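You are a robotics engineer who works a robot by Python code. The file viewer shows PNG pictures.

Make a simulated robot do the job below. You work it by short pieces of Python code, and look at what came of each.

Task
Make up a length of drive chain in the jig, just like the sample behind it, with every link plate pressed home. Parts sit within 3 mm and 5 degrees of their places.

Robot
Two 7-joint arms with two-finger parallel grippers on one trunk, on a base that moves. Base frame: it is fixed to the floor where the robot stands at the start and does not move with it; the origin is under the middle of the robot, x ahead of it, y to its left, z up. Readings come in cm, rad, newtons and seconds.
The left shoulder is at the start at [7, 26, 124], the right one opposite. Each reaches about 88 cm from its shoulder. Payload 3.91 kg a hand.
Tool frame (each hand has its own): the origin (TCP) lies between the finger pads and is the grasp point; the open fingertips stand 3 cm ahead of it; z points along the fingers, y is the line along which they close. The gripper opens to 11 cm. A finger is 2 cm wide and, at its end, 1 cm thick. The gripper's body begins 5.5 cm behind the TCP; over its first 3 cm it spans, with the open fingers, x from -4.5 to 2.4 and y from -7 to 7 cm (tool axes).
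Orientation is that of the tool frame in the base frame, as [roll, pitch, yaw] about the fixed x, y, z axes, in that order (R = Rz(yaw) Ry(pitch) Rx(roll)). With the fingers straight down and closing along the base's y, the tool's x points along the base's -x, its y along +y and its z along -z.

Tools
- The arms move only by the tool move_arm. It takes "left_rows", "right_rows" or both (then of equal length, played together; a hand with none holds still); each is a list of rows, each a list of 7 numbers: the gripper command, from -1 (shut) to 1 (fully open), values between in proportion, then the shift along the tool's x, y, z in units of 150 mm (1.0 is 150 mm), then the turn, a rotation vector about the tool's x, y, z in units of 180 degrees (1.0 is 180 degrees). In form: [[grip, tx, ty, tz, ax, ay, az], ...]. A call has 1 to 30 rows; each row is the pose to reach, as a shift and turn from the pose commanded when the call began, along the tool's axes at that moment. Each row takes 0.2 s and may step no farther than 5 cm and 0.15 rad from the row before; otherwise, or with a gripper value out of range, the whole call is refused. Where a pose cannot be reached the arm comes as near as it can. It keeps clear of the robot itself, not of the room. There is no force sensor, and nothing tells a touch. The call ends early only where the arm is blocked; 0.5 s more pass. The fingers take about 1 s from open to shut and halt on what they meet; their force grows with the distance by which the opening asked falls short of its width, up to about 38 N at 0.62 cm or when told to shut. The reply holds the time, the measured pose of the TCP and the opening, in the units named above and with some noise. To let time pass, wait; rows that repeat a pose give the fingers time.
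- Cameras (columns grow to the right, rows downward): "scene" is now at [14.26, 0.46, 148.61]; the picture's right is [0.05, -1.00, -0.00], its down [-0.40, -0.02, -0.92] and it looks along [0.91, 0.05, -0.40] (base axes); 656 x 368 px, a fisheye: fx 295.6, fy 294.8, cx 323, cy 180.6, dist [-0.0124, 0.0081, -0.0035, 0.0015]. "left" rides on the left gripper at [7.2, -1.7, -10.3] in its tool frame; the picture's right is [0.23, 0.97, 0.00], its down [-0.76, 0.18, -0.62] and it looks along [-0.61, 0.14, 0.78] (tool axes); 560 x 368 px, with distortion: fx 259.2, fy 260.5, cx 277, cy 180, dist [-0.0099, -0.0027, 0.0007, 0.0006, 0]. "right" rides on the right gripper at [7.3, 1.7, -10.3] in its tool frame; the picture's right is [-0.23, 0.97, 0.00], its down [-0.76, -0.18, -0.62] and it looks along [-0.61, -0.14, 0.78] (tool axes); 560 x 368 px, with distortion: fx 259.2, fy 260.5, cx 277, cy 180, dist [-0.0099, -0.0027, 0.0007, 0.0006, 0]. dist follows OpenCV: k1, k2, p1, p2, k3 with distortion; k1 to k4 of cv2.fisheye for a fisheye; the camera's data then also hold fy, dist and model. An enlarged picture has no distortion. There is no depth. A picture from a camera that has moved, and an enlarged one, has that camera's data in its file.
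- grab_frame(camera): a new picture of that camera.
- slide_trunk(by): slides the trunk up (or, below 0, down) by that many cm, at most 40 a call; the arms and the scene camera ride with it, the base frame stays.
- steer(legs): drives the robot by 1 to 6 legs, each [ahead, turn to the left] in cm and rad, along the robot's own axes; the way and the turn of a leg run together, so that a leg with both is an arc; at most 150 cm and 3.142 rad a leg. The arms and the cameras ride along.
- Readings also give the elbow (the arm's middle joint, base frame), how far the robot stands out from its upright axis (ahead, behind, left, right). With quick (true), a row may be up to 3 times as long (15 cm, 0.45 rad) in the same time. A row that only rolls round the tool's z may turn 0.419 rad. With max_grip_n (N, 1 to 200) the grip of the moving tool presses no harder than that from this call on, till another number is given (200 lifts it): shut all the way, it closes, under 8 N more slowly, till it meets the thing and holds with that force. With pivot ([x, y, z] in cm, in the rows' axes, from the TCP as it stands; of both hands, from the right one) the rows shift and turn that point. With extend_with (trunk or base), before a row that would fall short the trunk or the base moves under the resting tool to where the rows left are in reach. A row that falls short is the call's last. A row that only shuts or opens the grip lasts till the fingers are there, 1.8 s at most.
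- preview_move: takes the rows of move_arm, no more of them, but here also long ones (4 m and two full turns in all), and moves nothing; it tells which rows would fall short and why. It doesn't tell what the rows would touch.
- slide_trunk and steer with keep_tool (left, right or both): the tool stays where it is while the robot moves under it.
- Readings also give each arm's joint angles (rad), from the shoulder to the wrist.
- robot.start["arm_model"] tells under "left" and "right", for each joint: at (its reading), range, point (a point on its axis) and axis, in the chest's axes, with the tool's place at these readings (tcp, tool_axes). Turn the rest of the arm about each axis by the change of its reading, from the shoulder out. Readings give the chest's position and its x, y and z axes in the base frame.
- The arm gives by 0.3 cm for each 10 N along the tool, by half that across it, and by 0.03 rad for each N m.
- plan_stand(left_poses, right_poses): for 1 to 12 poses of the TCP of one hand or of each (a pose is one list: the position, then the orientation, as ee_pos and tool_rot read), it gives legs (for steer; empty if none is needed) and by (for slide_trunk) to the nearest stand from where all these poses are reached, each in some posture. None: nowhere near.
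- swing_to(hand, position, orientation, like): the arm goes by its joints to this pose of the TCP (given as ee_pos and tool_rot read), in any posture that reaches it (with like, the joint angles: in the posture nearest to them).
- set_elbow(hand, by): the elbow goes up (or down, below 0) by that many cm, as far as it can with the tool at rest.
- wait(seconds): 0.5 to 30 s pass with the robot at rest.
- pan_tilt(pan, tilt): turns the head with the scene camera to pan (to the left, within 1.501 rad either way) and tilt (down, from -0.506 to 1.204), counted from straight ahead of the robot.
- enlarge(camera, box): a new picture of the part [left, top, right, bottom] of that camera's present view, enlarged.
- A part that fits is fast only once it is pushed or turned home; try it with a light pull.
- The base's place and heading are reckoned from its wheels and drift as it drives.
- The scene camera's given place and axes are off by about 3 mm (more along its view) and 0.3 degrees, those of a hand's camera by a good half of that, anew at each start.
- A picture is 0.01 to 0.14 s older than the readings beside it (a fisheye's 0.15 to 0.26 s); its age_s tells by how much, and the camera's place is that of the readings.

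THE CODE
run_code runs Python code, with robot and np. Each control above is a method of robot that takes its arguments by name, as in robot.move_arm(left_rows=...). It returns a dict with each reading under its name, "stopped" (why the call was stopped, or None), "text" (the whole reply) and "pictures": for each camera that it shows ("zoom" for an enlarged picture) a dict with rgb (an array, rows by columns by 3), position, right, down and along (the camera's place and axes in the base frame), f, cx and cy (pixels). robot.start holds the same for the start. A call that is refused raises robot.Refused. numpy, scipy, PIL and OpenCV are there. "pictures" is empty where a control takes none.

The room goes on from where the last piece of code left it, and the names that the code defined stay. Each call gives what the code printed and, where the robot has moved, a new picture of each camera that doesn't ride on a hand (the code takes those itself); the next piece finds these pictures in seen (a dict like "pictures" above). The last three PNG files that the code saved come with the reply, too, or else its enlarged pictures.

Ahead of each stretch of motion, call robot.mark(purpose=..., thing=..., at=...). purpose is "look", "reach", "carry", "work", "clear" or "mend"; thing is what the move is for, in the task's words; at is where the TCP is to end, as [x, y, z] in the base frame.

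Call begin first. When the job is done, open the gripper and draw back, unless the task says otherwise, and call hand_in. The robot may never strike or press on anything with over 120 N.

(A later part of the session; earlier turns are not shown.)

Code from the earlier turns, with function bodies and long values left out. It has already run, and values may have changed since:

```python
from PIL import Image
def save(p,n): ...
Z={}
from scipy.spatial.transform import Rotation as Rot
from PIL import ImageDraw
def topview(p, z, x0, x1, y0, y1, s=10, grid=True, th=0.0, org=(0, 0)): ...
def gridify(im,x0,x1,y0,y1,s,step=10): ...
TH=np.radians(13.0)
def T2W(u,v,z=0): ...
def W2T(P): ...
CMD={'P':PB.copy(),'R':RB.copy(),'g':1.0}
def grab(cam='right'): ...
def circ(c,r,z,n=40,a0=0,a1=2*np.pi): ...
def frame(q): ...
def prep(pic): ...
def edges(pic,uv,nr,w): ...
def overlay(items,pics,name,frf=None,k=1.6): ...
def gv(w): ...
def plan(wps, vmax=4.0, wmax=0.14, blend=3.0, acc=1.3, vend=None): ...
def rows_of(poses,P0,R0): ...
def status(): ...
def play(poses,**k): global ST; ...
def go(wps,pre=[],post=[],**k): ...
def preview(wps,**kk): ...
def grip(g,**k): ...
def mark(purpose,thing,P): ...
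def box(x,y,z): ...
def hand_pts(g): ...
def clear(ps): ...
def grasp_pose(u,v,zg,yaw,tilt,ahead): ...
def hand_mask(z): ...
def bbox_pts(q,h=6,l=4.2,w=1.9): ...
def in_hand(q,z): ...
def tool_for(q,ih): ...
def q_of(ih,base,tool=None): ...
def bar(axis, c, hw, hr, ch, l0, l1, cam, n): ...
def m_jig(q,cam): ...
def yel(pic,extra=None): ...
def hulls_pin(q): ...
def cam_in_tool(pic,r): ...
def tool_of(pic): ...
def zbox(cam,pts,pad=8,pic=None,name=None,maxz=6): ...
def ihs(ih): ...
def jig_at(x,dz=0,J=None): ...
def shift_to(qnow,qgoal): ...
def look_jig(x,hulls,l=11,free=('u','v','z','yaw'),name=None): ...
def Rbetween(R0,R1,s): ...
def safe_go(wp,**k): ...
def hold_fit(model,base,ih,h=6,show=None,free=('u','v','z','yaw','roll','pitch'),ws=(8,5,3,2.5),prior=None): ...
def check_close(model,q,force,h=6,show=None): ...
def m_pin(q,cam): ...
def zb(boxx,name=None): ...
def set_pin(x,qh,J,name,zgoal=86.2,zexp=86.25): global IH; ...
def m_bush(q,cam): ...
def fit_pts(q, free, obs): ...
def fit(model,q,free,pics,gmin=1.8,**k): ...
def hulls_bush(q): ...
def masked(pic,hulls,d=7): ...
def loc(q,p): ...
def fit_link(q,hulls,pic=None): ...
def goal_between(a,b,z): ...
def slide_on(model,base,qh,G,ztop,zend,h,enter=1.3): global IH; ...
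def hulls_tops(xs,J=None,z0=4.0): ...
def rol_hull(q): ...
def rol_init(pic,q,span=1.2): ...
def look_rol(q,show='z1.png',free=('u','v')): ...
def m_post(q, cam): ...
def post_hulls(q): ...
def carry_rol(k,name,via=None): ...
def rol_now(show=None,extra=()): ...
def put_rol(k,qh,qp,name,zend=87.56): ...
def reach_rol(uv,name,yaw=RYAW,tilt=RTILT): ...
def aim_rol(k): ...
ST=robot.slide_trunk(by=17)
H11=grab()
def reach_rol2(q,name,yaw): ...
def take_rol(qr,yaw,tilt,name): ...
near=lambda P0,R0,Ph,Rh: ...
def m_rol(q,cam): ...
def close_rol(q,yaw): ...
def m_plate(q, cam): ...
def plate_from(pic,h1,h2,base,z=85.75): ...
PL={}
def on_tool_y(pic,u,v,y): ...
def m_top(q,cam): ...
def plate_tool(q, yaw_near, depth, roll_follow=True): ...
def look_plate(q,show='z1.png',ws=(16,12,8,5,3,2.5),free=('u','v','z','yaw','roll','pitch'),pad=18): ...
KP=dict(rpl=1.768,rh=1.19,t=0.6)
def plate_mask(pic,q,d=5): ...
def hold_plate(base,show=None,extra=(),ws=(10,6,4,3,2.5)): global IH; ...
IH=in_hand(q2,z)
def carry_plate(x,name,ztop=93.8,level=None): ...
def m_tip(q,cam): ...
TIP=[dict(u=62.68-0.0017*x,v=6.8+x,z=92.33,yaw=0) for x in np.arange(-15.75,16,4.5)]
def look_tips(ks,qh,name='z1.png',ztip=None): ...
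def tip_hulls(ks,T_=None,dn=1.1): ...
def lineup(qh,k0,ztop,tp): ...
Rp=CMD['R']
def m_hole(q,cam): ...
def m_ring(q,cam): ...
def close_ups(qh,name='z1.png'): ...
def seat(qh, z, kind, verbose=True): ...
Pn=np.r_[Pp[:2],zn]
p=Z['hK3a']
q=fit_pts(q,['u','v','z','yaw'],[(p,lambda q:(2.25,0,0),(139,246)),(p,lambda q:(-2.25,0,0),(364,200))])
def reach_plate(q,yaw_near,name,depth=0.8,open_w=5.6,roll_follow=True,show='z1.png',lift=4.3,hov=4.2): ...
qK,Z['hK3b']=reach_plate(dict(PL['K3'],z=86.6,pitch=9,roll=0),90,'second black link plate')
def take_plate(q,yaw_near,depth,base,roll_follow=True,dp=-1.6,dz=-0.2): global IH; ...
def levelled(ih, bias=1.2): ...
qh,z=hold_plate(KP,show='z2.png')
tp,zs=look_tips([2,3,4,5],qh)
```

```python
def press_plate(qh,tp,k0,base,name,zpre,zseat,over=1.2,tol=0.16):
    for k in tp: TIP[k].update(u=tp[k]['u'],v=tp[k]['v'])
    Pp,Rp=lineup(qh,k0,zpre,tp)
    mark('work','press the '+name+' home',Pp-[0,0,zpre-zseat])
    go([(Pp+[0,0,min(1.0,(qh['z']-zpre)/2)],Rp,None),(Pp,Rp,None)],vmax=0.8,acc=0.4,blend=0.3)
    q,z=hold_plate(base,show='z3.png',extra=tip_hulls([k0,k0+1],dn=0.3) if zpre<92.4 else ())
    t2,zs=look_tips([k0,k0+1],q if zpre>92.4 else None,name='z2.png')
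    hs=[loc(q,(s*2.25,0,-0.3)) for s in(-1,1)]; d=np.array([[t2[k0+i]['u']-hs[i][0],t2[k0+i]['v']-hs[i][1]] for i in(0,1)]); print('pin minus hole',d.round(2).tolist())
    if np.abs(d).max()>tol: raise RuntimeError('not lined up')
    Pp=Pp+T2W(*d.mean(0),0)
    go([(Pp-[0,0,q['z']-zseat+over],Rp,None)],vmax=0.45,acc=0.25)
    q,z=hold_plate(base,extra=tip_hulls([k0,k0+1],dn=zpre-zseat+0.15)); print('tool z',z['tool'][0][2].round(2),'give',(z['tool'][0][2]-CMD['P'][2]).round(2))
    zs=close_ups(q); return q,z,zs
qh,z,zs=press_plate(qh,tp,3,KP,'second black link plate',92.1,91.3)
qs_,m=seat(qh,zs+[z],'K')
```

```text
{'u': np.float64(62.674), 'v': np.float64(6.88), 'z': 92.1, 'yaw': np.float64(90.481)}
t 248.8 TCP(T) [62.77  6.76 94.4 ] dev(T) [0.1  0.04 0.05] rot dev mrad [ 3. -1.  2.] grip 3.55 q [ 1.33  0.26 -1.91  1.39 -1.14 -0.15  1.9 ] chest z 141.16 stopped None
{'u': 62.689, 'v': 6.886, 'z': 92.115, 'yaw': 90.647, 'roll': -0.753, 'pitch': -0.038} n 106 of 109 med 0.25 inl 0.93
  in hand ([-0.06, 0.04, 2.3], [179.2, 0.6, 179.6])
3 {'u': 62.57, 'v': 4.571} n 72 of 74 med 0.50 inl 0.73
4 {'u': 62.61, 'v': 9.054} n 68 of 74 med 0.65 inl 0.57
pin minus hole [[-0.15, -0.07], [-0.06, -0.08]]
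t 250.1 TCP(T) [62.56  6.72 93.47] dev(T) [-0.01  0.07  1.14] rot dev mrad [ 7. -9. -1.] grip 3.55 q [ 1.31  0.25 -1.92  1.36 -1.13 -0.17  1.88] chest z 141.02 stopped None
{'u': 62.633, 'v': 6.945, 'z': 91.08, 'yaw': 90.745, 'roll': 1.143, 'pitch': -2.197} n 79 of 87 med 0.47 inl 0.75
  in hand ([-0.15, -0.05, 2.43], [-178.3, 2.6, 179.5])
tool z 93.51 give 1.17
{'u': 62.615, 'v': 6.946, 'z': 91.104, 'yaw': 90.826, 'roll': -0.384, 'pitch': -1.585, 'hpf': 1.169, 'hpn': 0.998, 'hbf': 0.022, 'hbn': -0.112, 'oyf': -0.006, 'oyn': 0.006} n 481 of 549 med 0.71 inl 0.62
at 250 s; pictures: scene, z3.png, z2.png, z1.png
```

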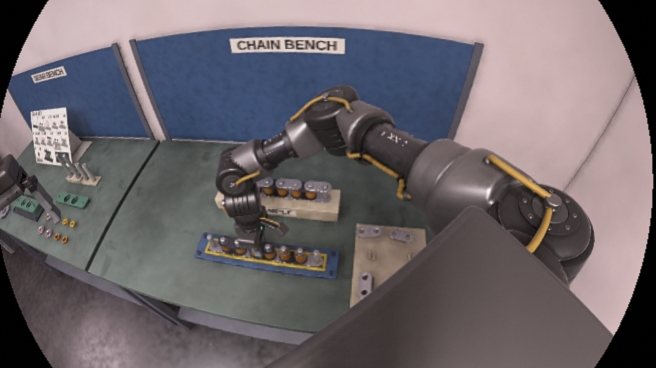

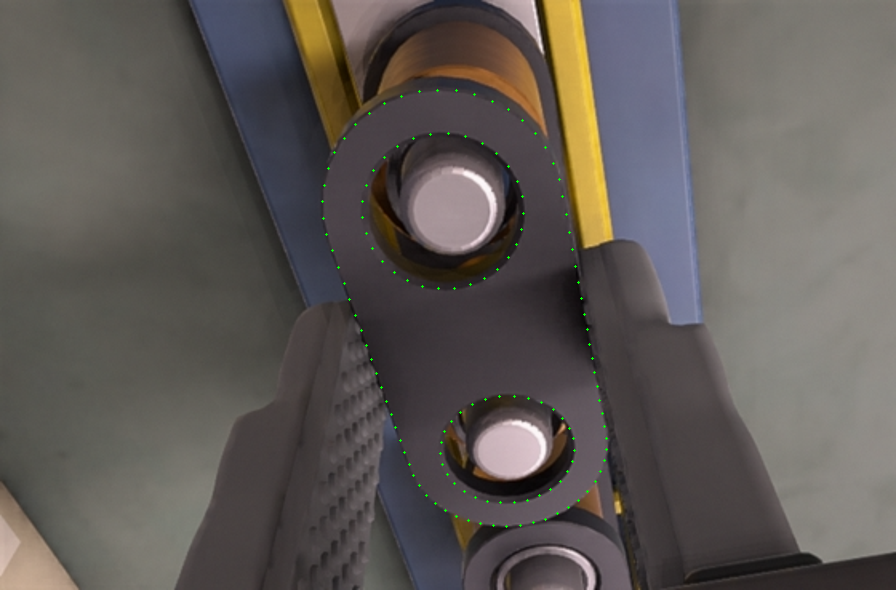

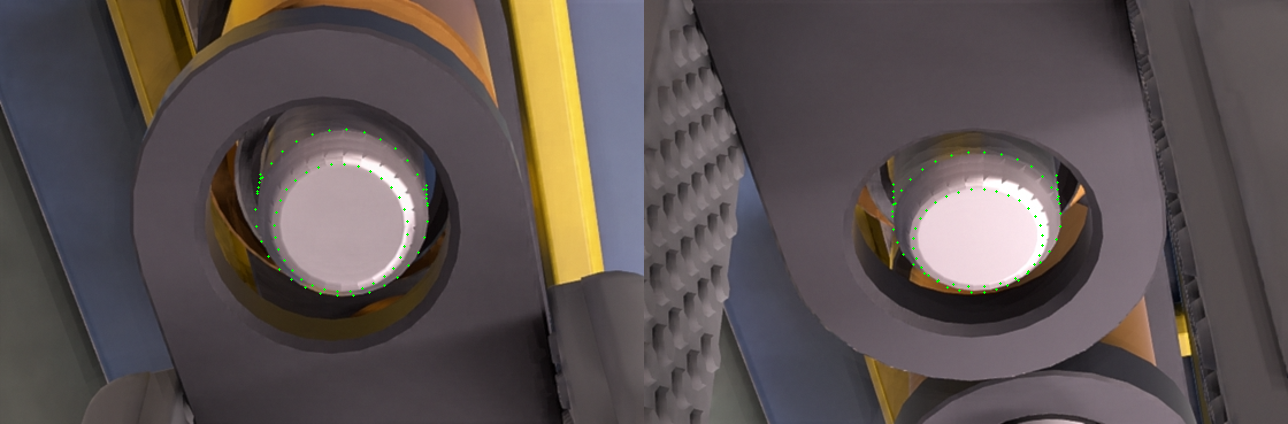

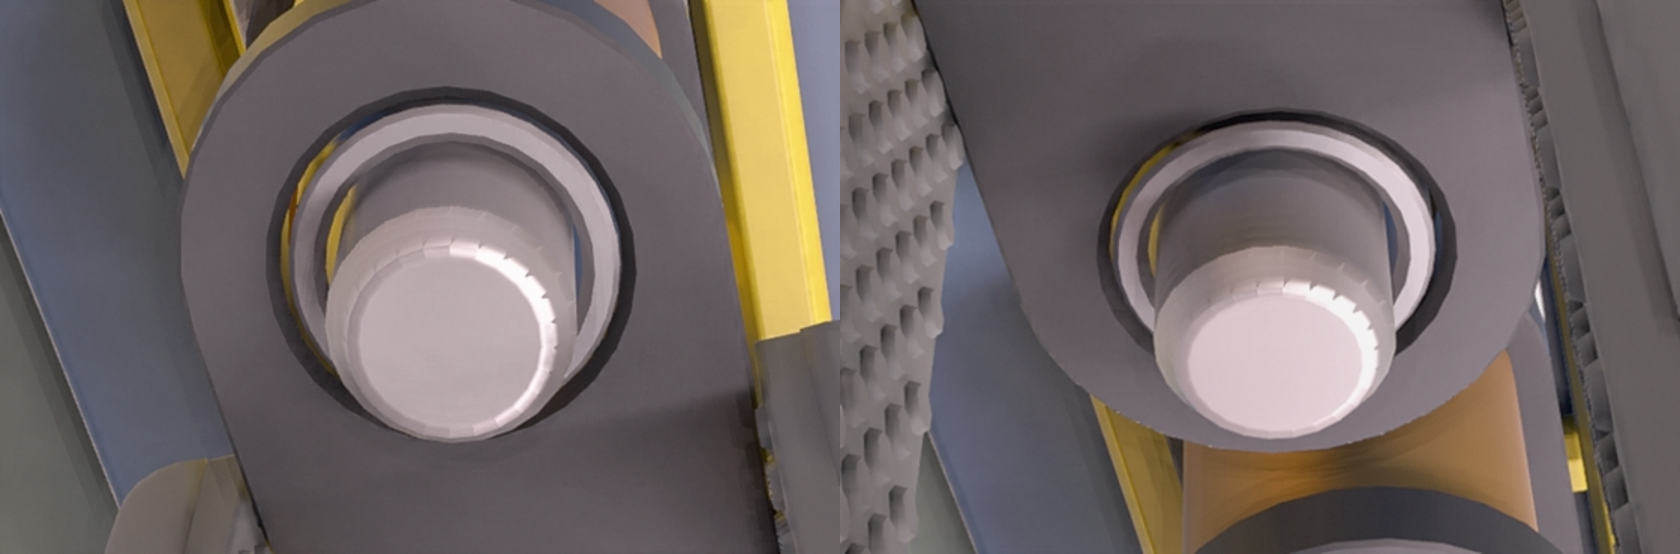

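```python
def pull(z,base,k0,name,up=0.4):
    zn=z['tool'][0][2]; Pn=np.r_[CMD['P'][:2],zn]
    mark('work','light pull on the '+name,Pn+[0,0,up])
    go([(Pn+[0,0,up],CMD['R'],None)],vmax=0.7,acc=0.35)
    q,z2=hold_plate(base,extra=tip_hulls([k0,k0+1],dn=1.0)); print('rose by',(z2['tool'][0][2]-zn).round(2))
    zs=close_ups(q); save(z2,'z2.png'); return Pn,q,z2,zs
Pn,qh,z,zs=pull(z,KP,3,'second black link plate')
```

```text
t 251.4 TCP(T) [62.66  6.7  93.95] dev(T) [0.09 0.05 0.04] rot dev mrad [ 6. -1.  2.] grip 3.55 q [ 1.33  0.26 -1.93  1.39 -1.12 -0.15  1.91] chest z 141.1 stopped None
{'u': 62.717, 'v': 6.977, 'z': 91.682, 'yaw': 90.741, 'roll': 2.025, 'pitch': -1.087} n 87 of 94 med 0.37 inl 0.74
  in hand ([-0.14, -0.04, 2.35], [-177.8, 1.5, 179.5])
rose by 0.53
at 251 s; pictures: scene, z1.png, z2.png
```

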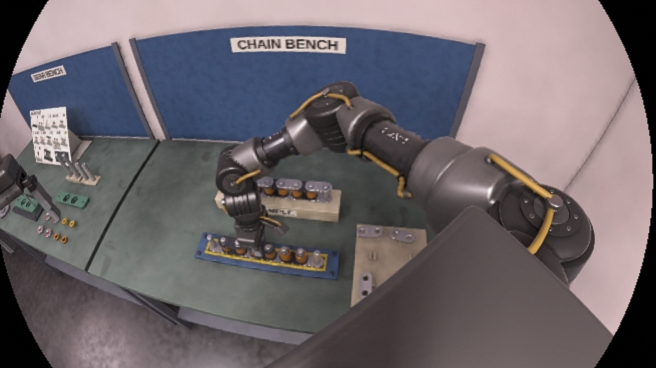

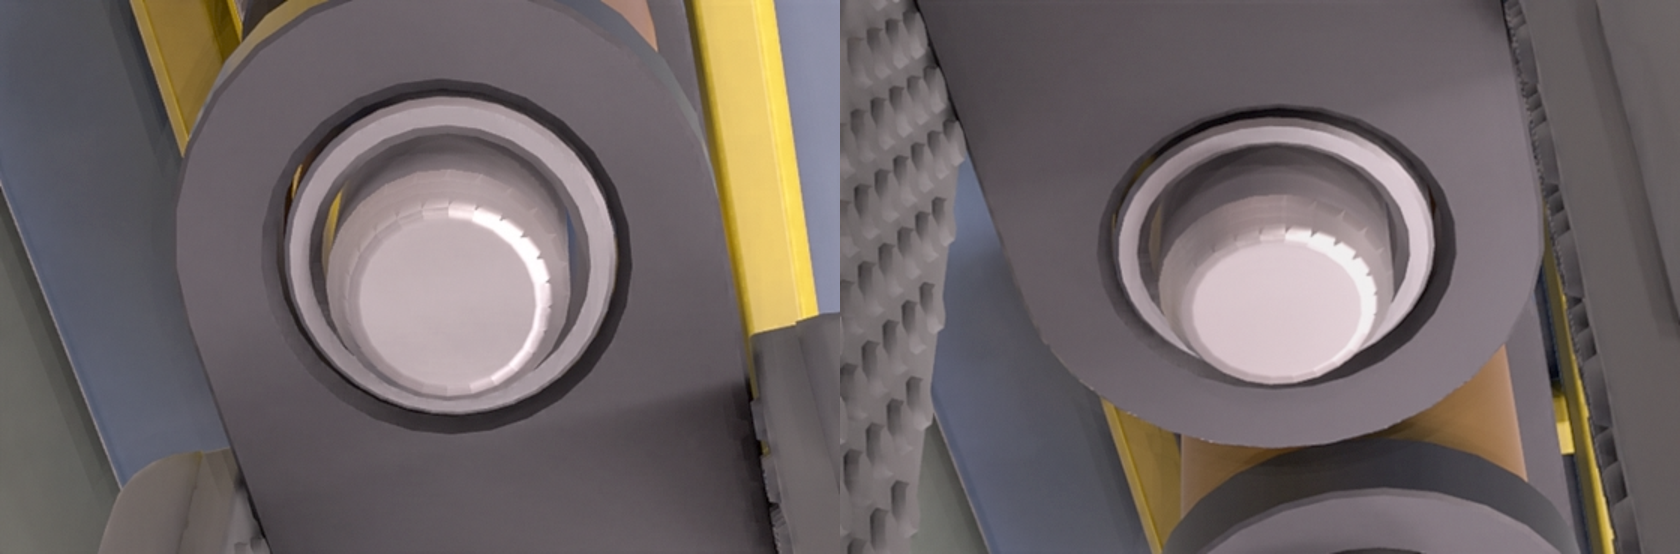

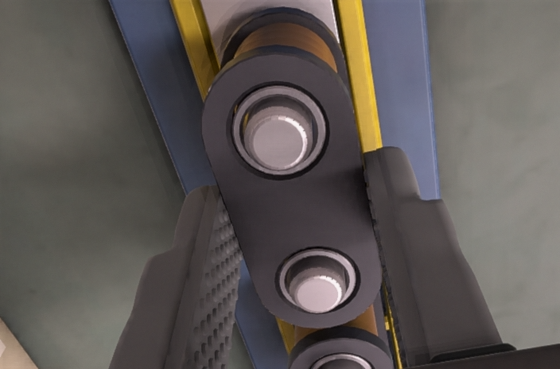

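```python
def release(Pn,name,base,w=5.4):
    go([(Pn-[0,0,0.05],CMD['R'],None)],vmax=0.5,acc=0.35)
    mark('clear',name,Pn+[0,0,5]); grip(gv(w))
release(Pn,'second black link plate',KP)
p=Z['hK1a']; q=plate_from(p,(150,245),(400,152),KP,85.9); q=dict(PL['K1'],**KP)
PL['K1b']=fit(m_plate,q,['u','v','z','yaw','roll','pitch'],[p],ws=(16,12,8,5,3,2.5))
def draw_fingers(im,q,w,x0,x1,y0,y1,s):
    d=ImageDraw.Draw(im)
    for sg in(1,-1):
        pts=[loc(dict(q,roll=0,pitch=0),(a,sg*b,0)) for a,b in((-1,w/2),(1,w/2),(1,w/2+1),(-1,w/2+1))]
        d.polygon([((y1-p[1])*s,(x1-p[0])*s) for p in pts],outline=(255,0,0))
ims=[]
for pic,zz in((H11,86.2),(Z['q3'],85.7)):
    im=gridify(topview(pic,zz,46,80,-42,-17,26,th=TH),46,80,-42,-17,26,5)
    for k in('K1','G1','G2','G3','G4'): draw_fingers(im,PL[k],4.8,46,80,-42,-17,26)
    ims.append(np.array(im))
Image.fromarray(np.hstack(ims)).save('z1.png')
```

```text
t 252.1 TCP(T) [62.61  6.77 93.44] dev(T) [ 0.04  0.12 -0.02] rot dev mrad [ 6. -0.  2.] grip 3.55 q [ 1.32  0.26 -1.94  1.38 -1.11 -0.16  1.9 ] chest z 141.11 stopped None
t 252.8 TCP(T) [62.66  6.51 93.55] dev(T) [ 0.09 -0.14  0.09] rot dev mrad [ 6. -0.  2.] grip 5.44 q [ 1.32  0.26 -1.93  1.38 -1.11 -0.15  1.9 ] chest z 141.12 stopped None
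{'u': 52.238, 'v': -30.371, 'z': 86.111, 'yaw': 12.974, 'roll': -0.418, 'pitch': -1.352} n 136 of 136 med 0.29 inl 0.91
at 253 s; pictures: scene, z1.png
```

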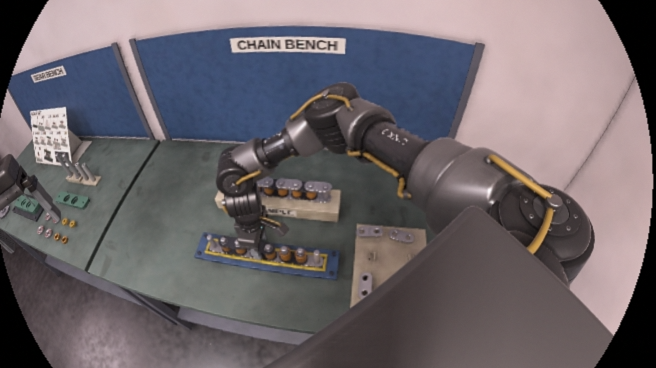

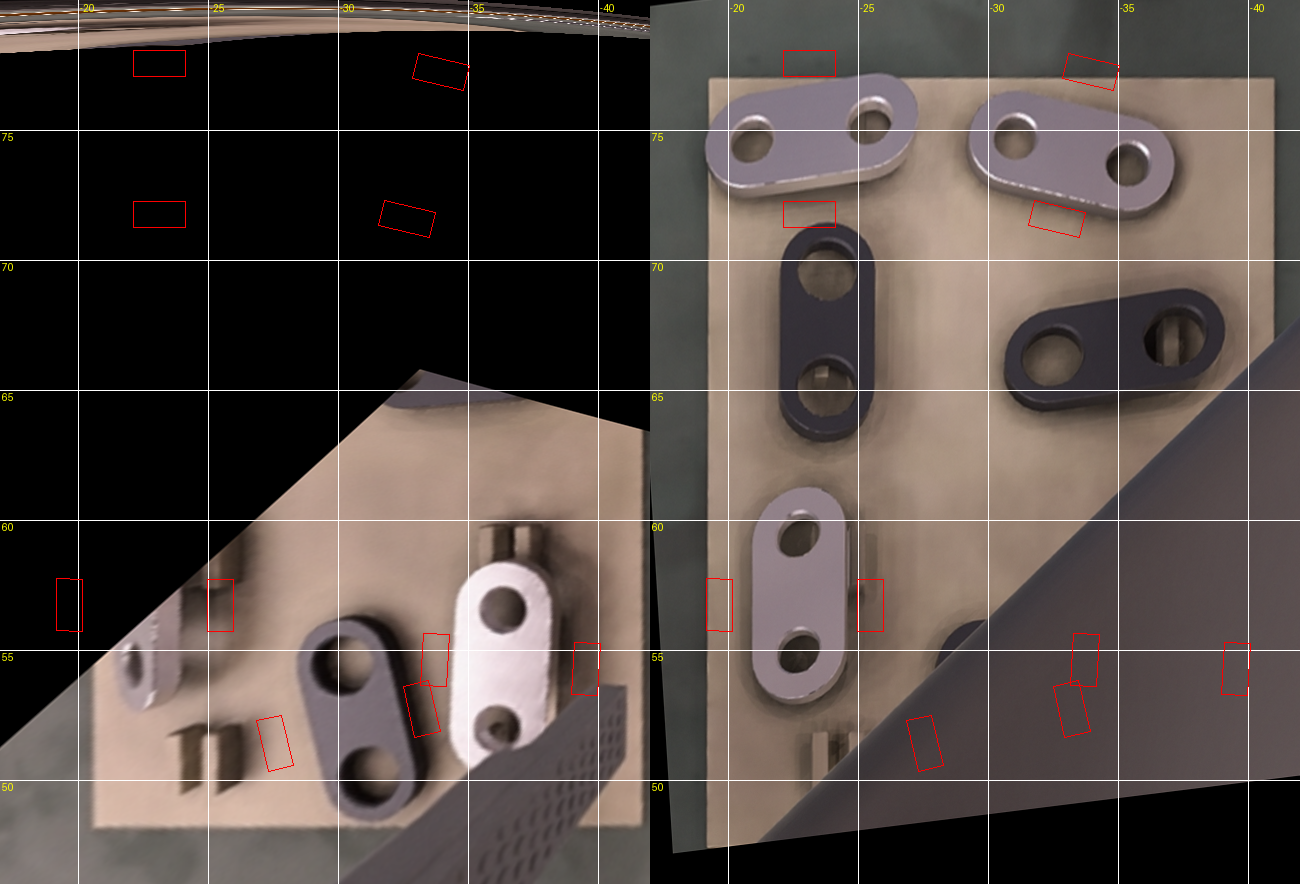

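```python
qK,Z['hK1b']=reach_plate(dict(PL['K1b'],u=52.15,z=85.95,pitch=0,roll=0),190,'third black link plate',depth=0.55,open_w=4.8,hov=3.8)
qK0=fit(m_plate,dict(qK,pitch=0,roll=0),['u','v','z','yaw'],[Z['hK1b']],ws=(4,3,2.5))
Z['hG1a']=zb([95,0,245,120],'z3.png')
```

```text
19 rows: every row is in reach
max u 69.9  min z 89.0
18 rows: every row is in reach
t 256.8 TCP(T) [ 52.23 -30.4   91.95] dev(T) [ 0.08 -0.03 -0.05] rot dev mrad [-3. -2. -3.] grip 4.81 q [ 0.98  1.01 -2.13  2.34 -0.86 -0.92  0.04] chest z 141.22 stopped None
{'u': 52.342, 'v': -30.525, 'z': 86.25, 'yaw': 193.459, 'roll': -0.891, 'pitch': 2.176} n 128 of 136 med 0.17 inl 0.94
{'u': 52.312, 'v': -30.508, 'z': 86.101, 'yaw': 193.625} n 130 of 136 med 0.50 inl 0.79
at 257 s; pictures: scene, z2.png, z1.png, z3.png
```

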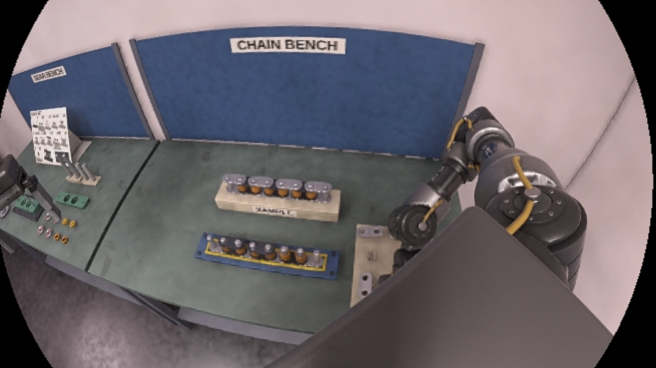

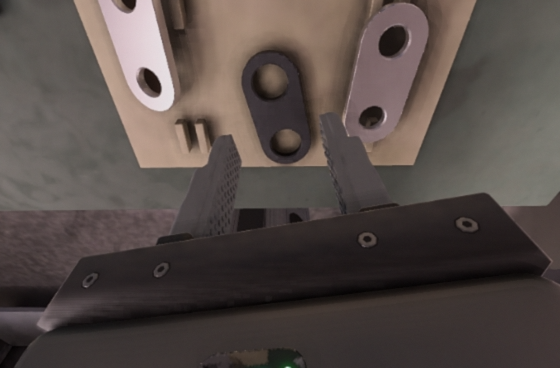

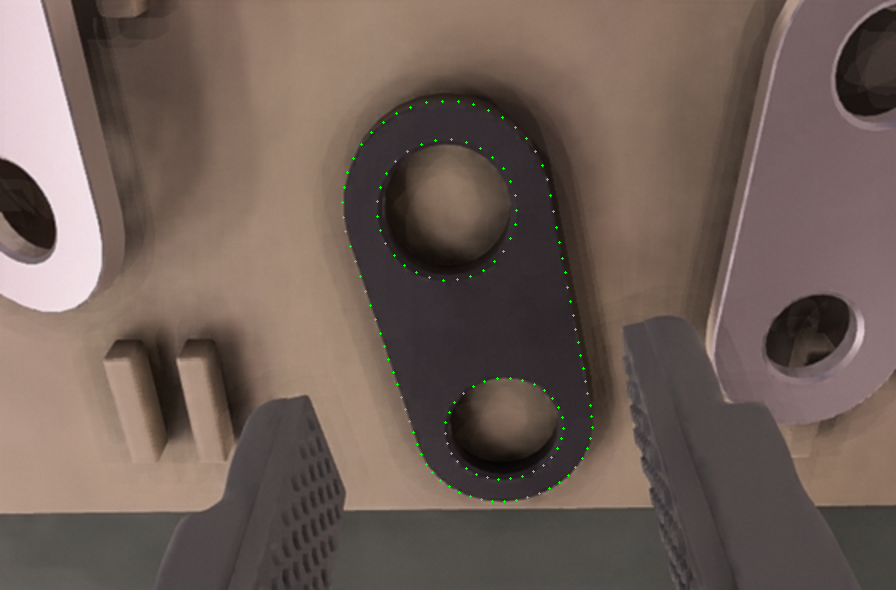

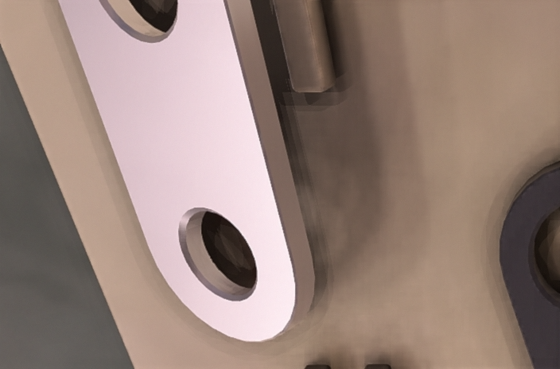

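```python
Z['hG2b']=zb([330,0,440,155])
take_plate(dict(qK,u=52.28,roll=0,pitch=1.6,z=86.2),190,0.6,KP,dz=-0.2); print(ihs(levelled(IH)))
if IH[0][2]>2.45: raise RuntimeError('shallow grip')
carry_plate(-9,'third black link plate onto its bushes',level=levelled(IH))
qh,z=hold_plate(KP,show='z2.png')
tp,zs=look_tips([0,1,2,3],qh)
print('holes',loc(qh,(-2.25,0,-0.3)),loc(qh,(2.25,0,-0.3)))
```

```text
TCP z 88.2
t 258.3 TCP(T) [ 52.32 -30.49  88.18] dev(T) [ 0.04  0.03 -0.02] rot dev mrad [-4.  0. -3.] grip 4.81 q [ 0.87  1.01 -2.09  2.22 -0.69 -0.91 -0.16] chest z 141.2 stopped None
{'u': 52.327, 'v': -30.436, 'z': 86.207, 'yaw': 193.49, 'roll': -0.049, 'pitch': 0.532} n 123 of 136 med 0.36 inl 0.73
t 259.3 TCP(T) [ 52.33 -30.51  88.16] dev(T) [ 0.05  0.01 -0.04] rot dev mrad [-6. -1. -3.] grip 3.56 q [ 0.87  1.01 -2.09  2.21 -0.69 -0.91 -0.16] chest z 141.2 stopped None
{'u': 52.269, 'v': -30.487, 'z': 86.199, 'yaw': -166.672, 'roll': -0.341, 'pitch': 1.629} n 100 of 108 med 0.26 inl 0.95
([-0.01, 0.06, 2.13], [179.4, -1.7, 179.9])
([-0.01, 0.06, 2.13], [-180.0, -0.5, 179.9])
[[52.3, -30.6, 86.9], [52.5, -30.2, 91.4], [54.2, -27.5, 92.2], [56.0, -24.7, 92.8], [57.7, -21.9, 93.4], [59.5, -19.0, 94.0], [61.2, -16.2, 94.6], [62.6, -12.2, 95.0], [62.7, -5.0, 94.7], [62.7, -2.3, 93.8]]
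max u 69.0  min z 86.0
20 rows: every row is in reach
t 263.7 TCP(T) [62.78 -2.19 96.03] dev(T) [0.02 0.09 0.1 ] rot dev mrad [ 1. -0.  1.] grip 3.56 q [ 1.35  0.5  -1.93  1.78 -1.14 -0.28  2.02] chest z 140.8 stopped None
{'u': 62.777, 'v': -2.133, 'z': 93.902, 'yaw': 90.195, 'roll': -2.071, 'pitch': 0.782} n 97 of 108 med 0.26 inl 0.89
  in hand ([-0.08, 0.05, 2.2], [178.0, -1.4, 179.6])
0 {'u': 62.721, 'v': -8.921} n 24 of 47 med 0.56 inl 0.73
1 {'u': 62.759, 'v': -4.32} n 47 of 48 med 0.45 inl 0.76
2 {'u': 62.723, 'v': 0.243} n 27 of 28 med 0.80 inl 0.52
3 {'u': 62.682, 'v': 4.742} n 40 of 46 med 0.32 inl 0.71
holes [62.8  -4.39 93.63] [62.78  0.11 93.57]
at 264 s; pictures: scene, z2.png, z1.png
```

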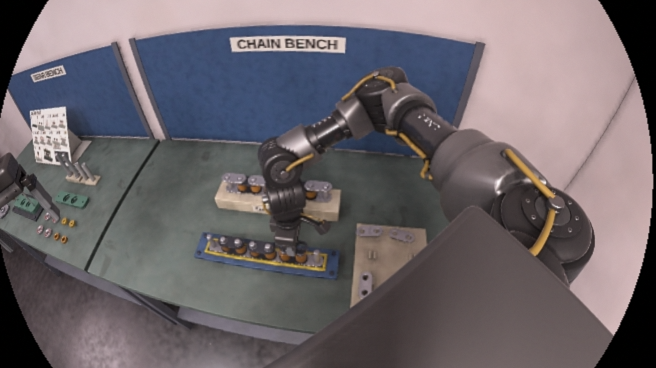

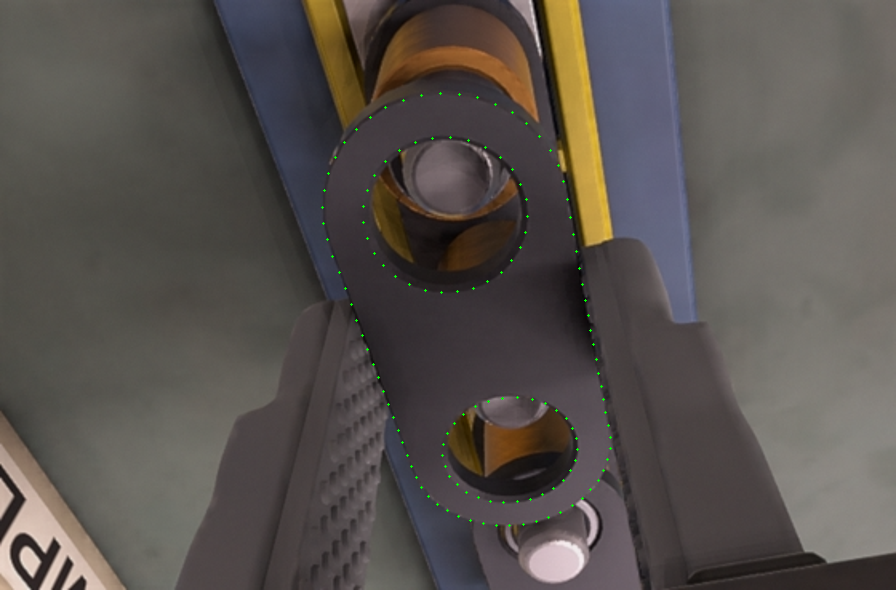

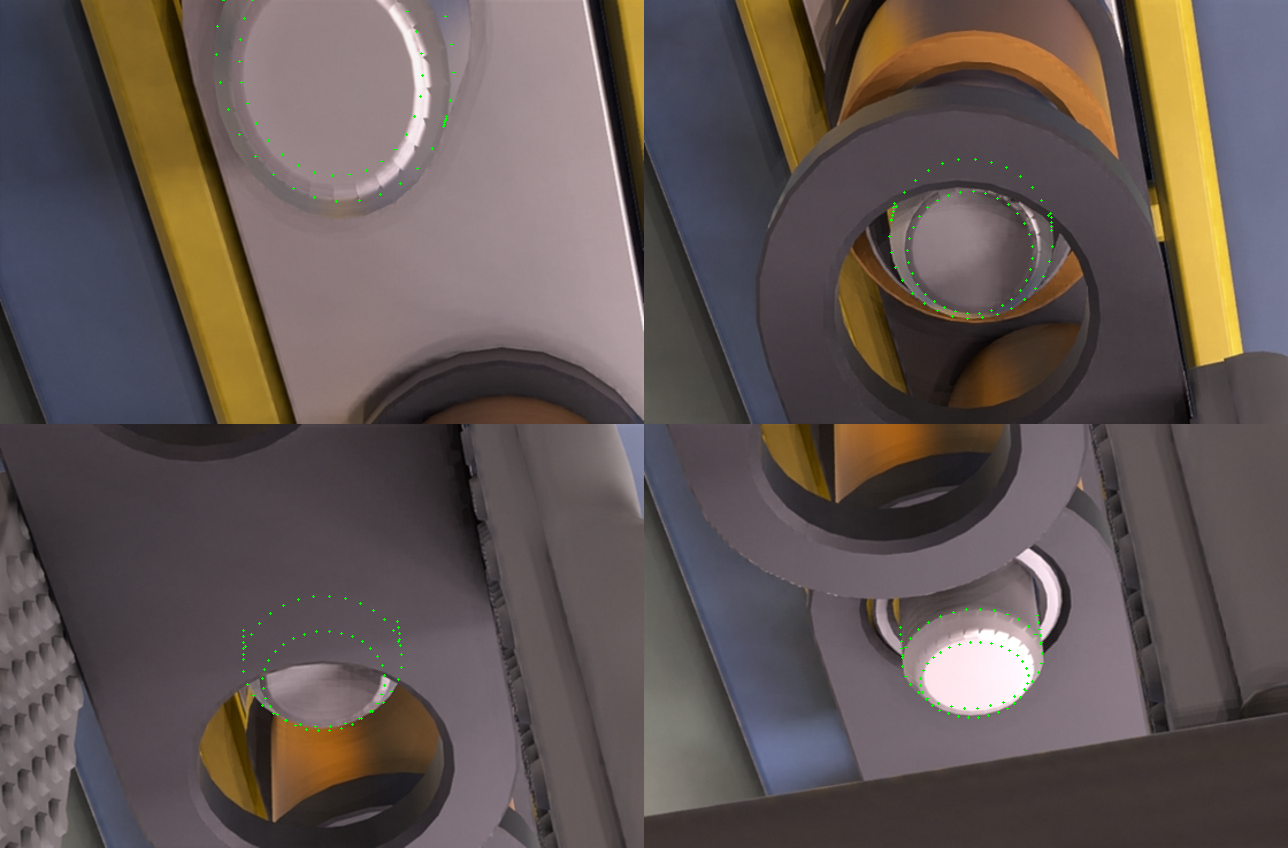

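```python
qh,z,zs=press_plate(qh,tp,1,KP,'third black link plate',92.1,91.3,tol=0.2)
qs_,m=seat(qh,zs+[z],'K')
```

```text
{'u': np.float64(62.741), 'v': np.float64(-2.038), 'z': 92.1, 'yaw': np.float64(90.453)}
t 264.8 TCP(T) [62.8  -2.12 94.32] dev(T) [0.08 0.06 0.19] rot dev mrad [ 1. -0. -2.] grip 3.56 q [ 1.32  0.49 -1.93  1.73 -1.11 -0.3   1.98] chest z 140.8 stopped None
{'u': 62.671, 'v': -1.875, 'z': 92.074, 'yaw': 90.544, 'roll': -1.67, 'pitch': 0.565} n 105 of 109 med 0.25 inl 0.93
  in hand ([-0.09, 0.05, 2.22], [178.4, -1.2, 179.6])
1 {'u': 62.682, 'v': -4.25} n 69 of 74 med 1.00 inl 0.49
2 {'u': 62.578, 'v': 0.345} n 69 of 74 med 0.70 inl 0.59
pin minus hole [[-0.02, -0.12], [-0.08, -0.03]]
t 266.5 TCP(T) [62.59 -2.14 93.5 ] dev(T) [-0.08  0.13  1.35] rot dev mrad [ 2. -3.  1.] grip 3.53 q [ 1.3   0.48 -1.93  1.7  -1.11 -0.3   1.96] chest z 140.89 stopped None
{'u': 62.857, 'v': -1.902, 'z': 91.482, 'yaw': 88.559, 'roll': -8.322, 'pitch': 1.584} n 60 of 100 med 0.49 inl 0.65
  in hand ([0.02, -0.04, 2.08], [172.0, -2.1, -178.6])
tool z 93.56 give 1.41
{'u': 62.841, 'v': -1.906, 'z': 91.499, 'yaw': 88.799, 'roll': -9.31, 'pitch': 1.385, 'hpf': 0.816, 'hpn': 0.764, 'hbf': 0.157, 'hbn': -0.152, 'oyf': 0.007, 'oyn': -0.072} n 343 of 559 med 0.70 inl 0.60
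at 267 s; pictures: scene, z3.png, z2.png, z1.png
```

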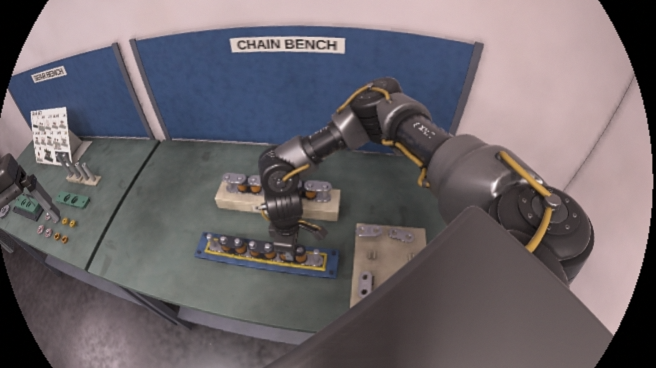

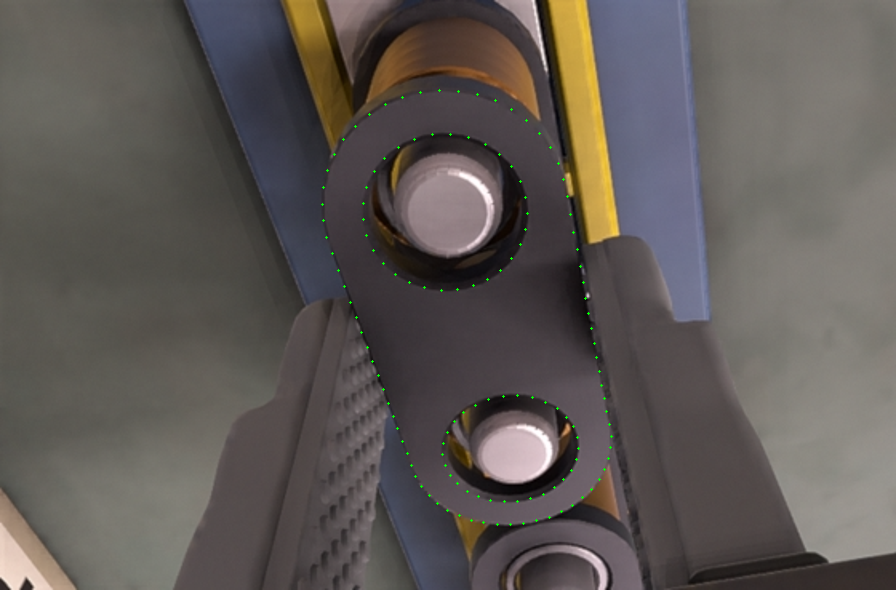

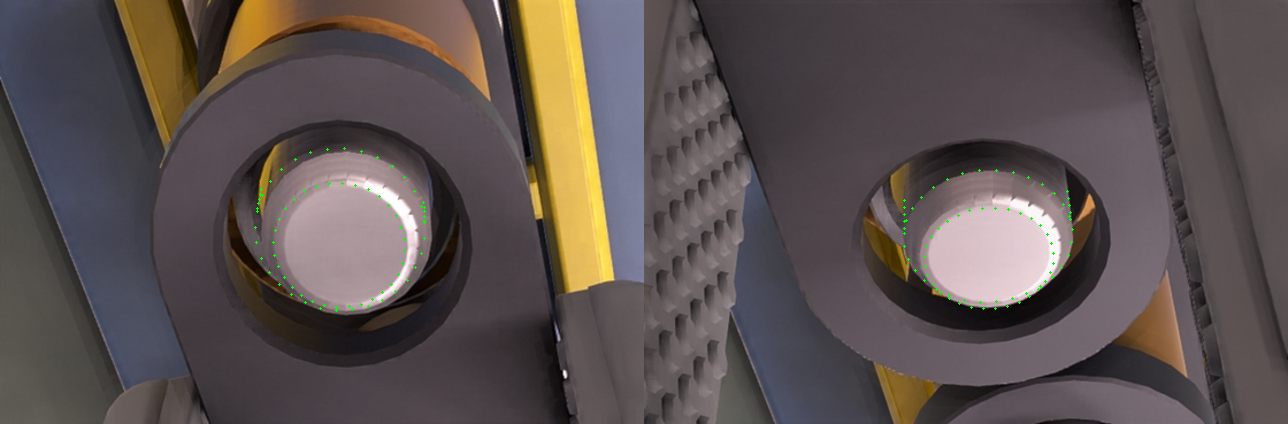

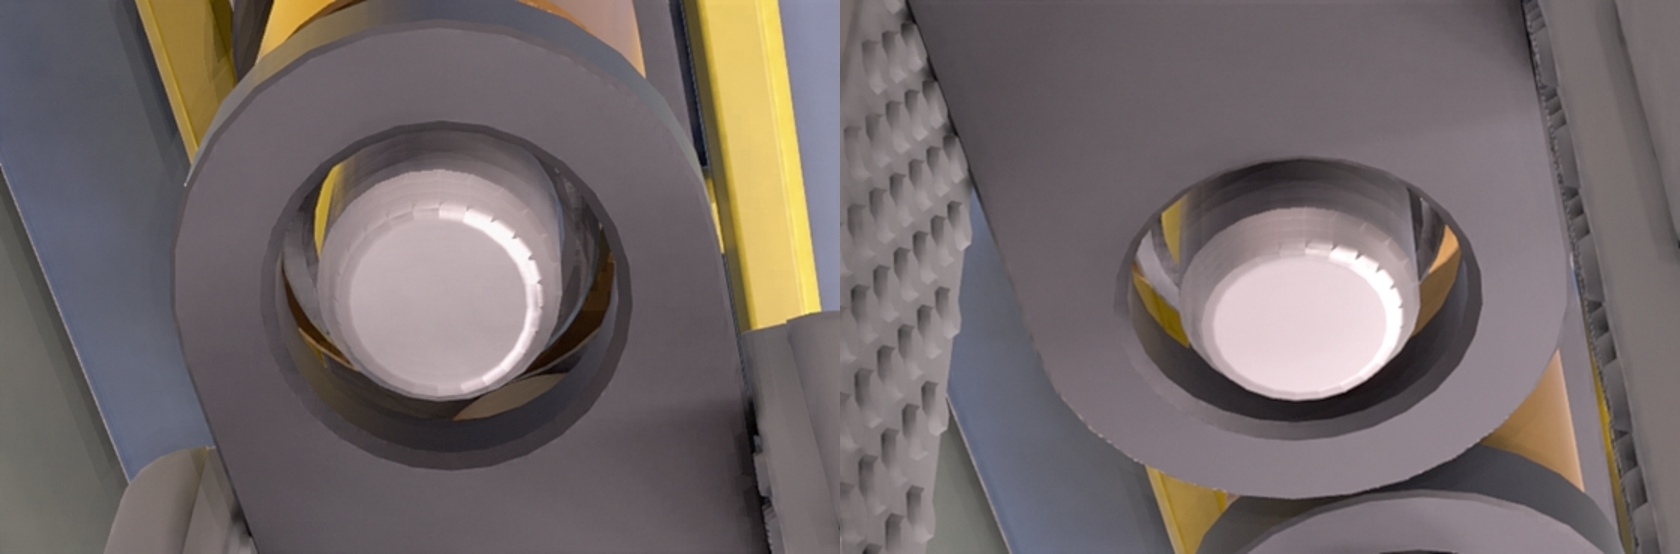

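```python
best=None
for zz,vv in((91.9,-2.0),(92.0,-2.05),(91.8,-1.95)):
    q=fit(m_plate,dict(KP,u=62.65,v=vv,z=zz,yaw=90.5,roll=0,pitch=1),['u','v','z','yaw','roll','pitch'],[masked(z,tip_hulls([1,2],dn=0.3))],ws=(12,8,5,3,2.5))
    if best is None or q['_in']*q['_n']>best['_in']*best['_n']: best=q
qh=fit(m_plate,best,['u','v','z','yaw','roll','pitch'],[masked(p,tip_hulls([1,2],dn=0.3)) for p in zs+[z]],ws=(6,4,3,2.5))
IH=in_hand(qh,z); print(ihs(IH))
t2,_=look_tips([1,2],None,name='z2.png')
print('holes',loc(qh,(-2.25,0,-0.6)),loc(qh,(2.25,0,-0.6)))
def m_bt(q,cam): return [circ((0,0),1.088,-0.06,60),circ((0,0),0.85,-0.06,50)],[]
def m_hb(q,cam): return [circ((s*2.25,0),1.1,-0.53,60) for s in(1,-1)],[]
overlay([(m_plate,qh),(m_hb,qh)],zs,'z1.png',k=1.5)
Z['sc8']=zbox('scene',bbox_pts(jig_at(-9),l=6),pad=3,name='z3.png')
```

```text
{'u': 62.69, 'v': -2.088, 'z': 92.241, 'yaw': 88.695, 'roll': 0.156, 'pitch': 1.203} n 90 of 108 med 0.41 inl 0.85
{'u': 62.69, 'v': -2.086, 'z': 92.241, 'yaw': 88.707, 'roll': 0.2, 'pitch': 1.213} n 90 of 108 med 0.38 inl 0.84
{'u': 62.691, 'v': -2.086, 'z': 92.24, 'yaw': 88.702, 'roll': 0.154, 'pitch': 1.207} n 90 of 108 med 0.41 inl 0.83
{'u': 62.691, 'v': -2.042, 'z': 92.193, 'yaw': 88.75, 'roll': 0.126, 'pitch': 1.084} n 161 of 212 med 0.45 inl 0.72
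([0.15, 0.12, 1.37], [-179.6, -1.6, -178.7])
1 {'u': 62.757, 'v': -4.273} n 63 of 74 med 0.79 inl 0.55
2 {'u': 62.749, 'v': 0.337} n 70 of 74 med 0.56 inl 0.64
holes [62.64 -4.3  91.64] [62.74  0.2  91.55]
at 267 s; pictures: z2.png, z1.png, z3.png
```

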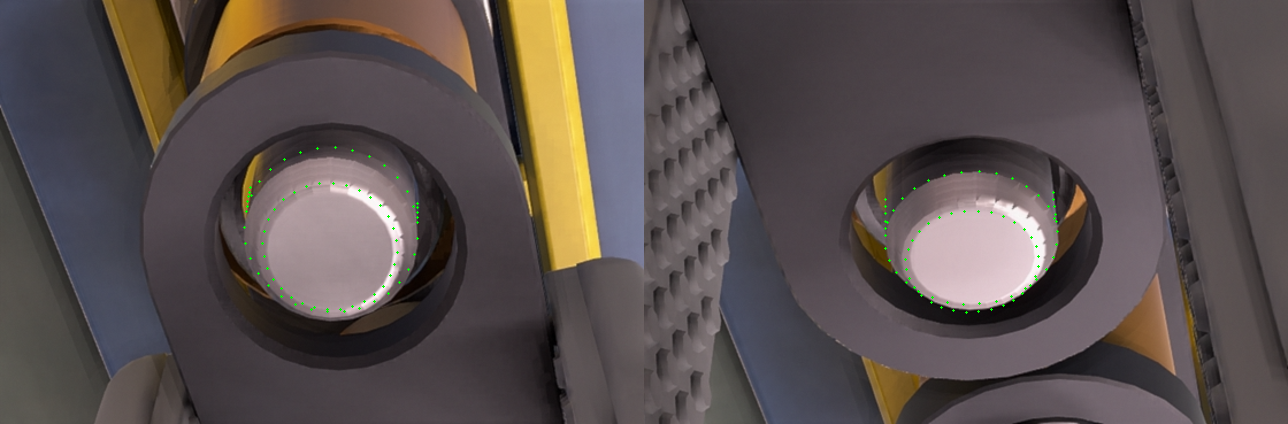

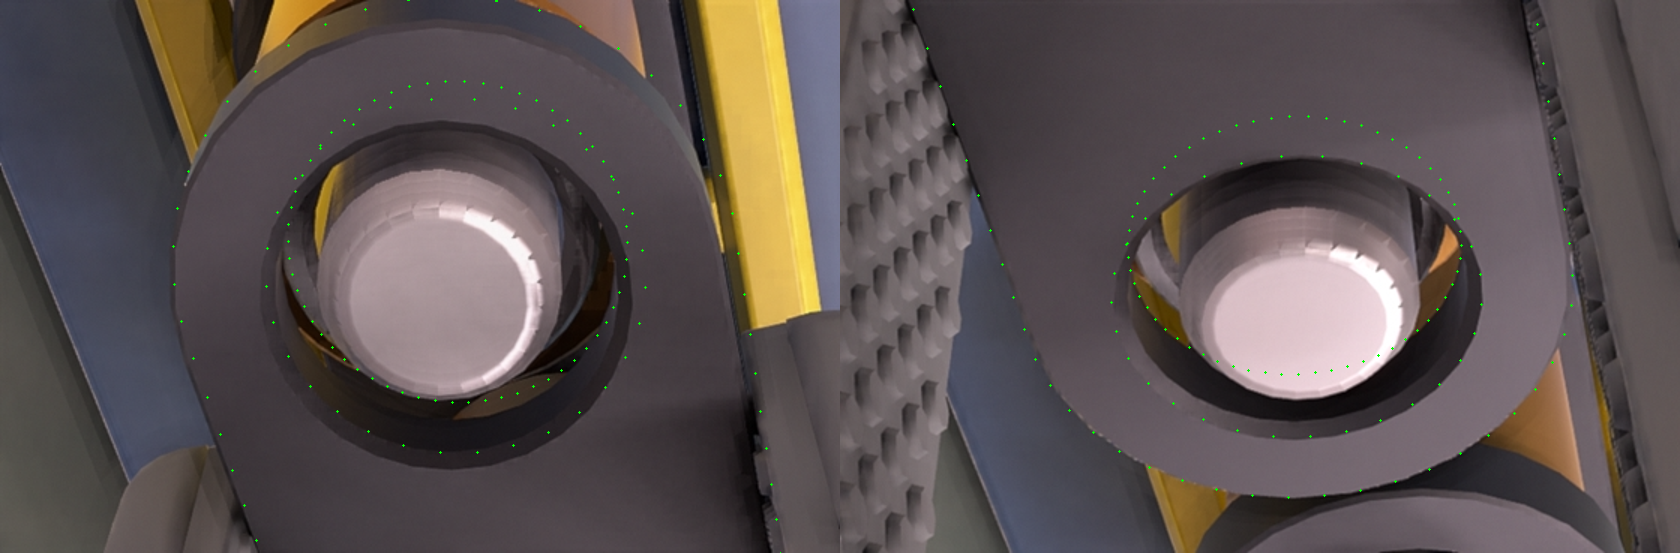

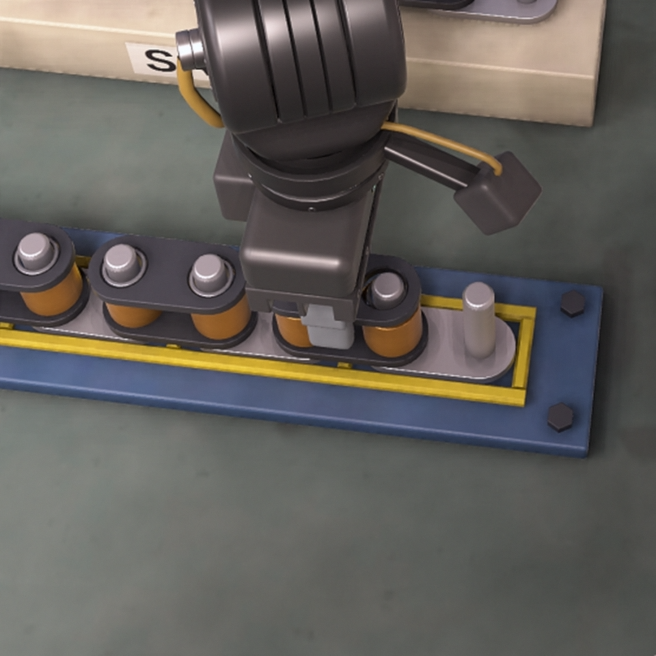

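```python
q=dict(KP,u=62.65,v=-2.0,z=91.9,yaw=90,roll=0,pitch=1)
q=fit_pts(q,['u','v','z','yaw'],[(zs[0],lambda q:(-2.25,0,0),(448/1.5,299/1.5)),(zs[1],lambda q:(2.25,0,0),(458/1.5,303/1.5))])
qh=fit(m_plate,q,['u','v','z','yaw','roll','pitch'],[masked(p,tip_hulls([1,2],dn=0.3)) for p in zs+[z]],ws=(5,4,3,2.5))
IH=in_hand(qh,z); print(ihs(IH))
print('holes',loc(qh,(-2.25,0,-0.6)),loc(qh,(2.25,0,-0.6)))
bt=[dict(u=t2[k]['u']-0.03,v=t2[k]['v'],z=91.28,yaw=0) for k in(1,2)]
overlay([(m_plate,qh),(m_hb,qh)],zs,'z1.png',k=1.5)
overlay([(m_bt,b) for b in bt],zs,'z2.png',k=1.5)
```

```text
{'u': 62.75, 'v': -1.88, 'z': 91.99, 'yaw': 89.77} [-0.  0. -0.  0.]
{'u': 62.75, 'v': -1.876, 'z': 92.041, 'yaw': 90.085, 'roll': -1.11, 'pitch': 1.429} n 199 of 213 med 0.33 inl 0.82
([-0.01, 0.06, 1.52], [179.2, -1.9, 179.9])
holes [62.77 -4.14 91.5 ] [62.76  0.36 91.39]
at 267 s; pictures: z1.png, z2.png
```

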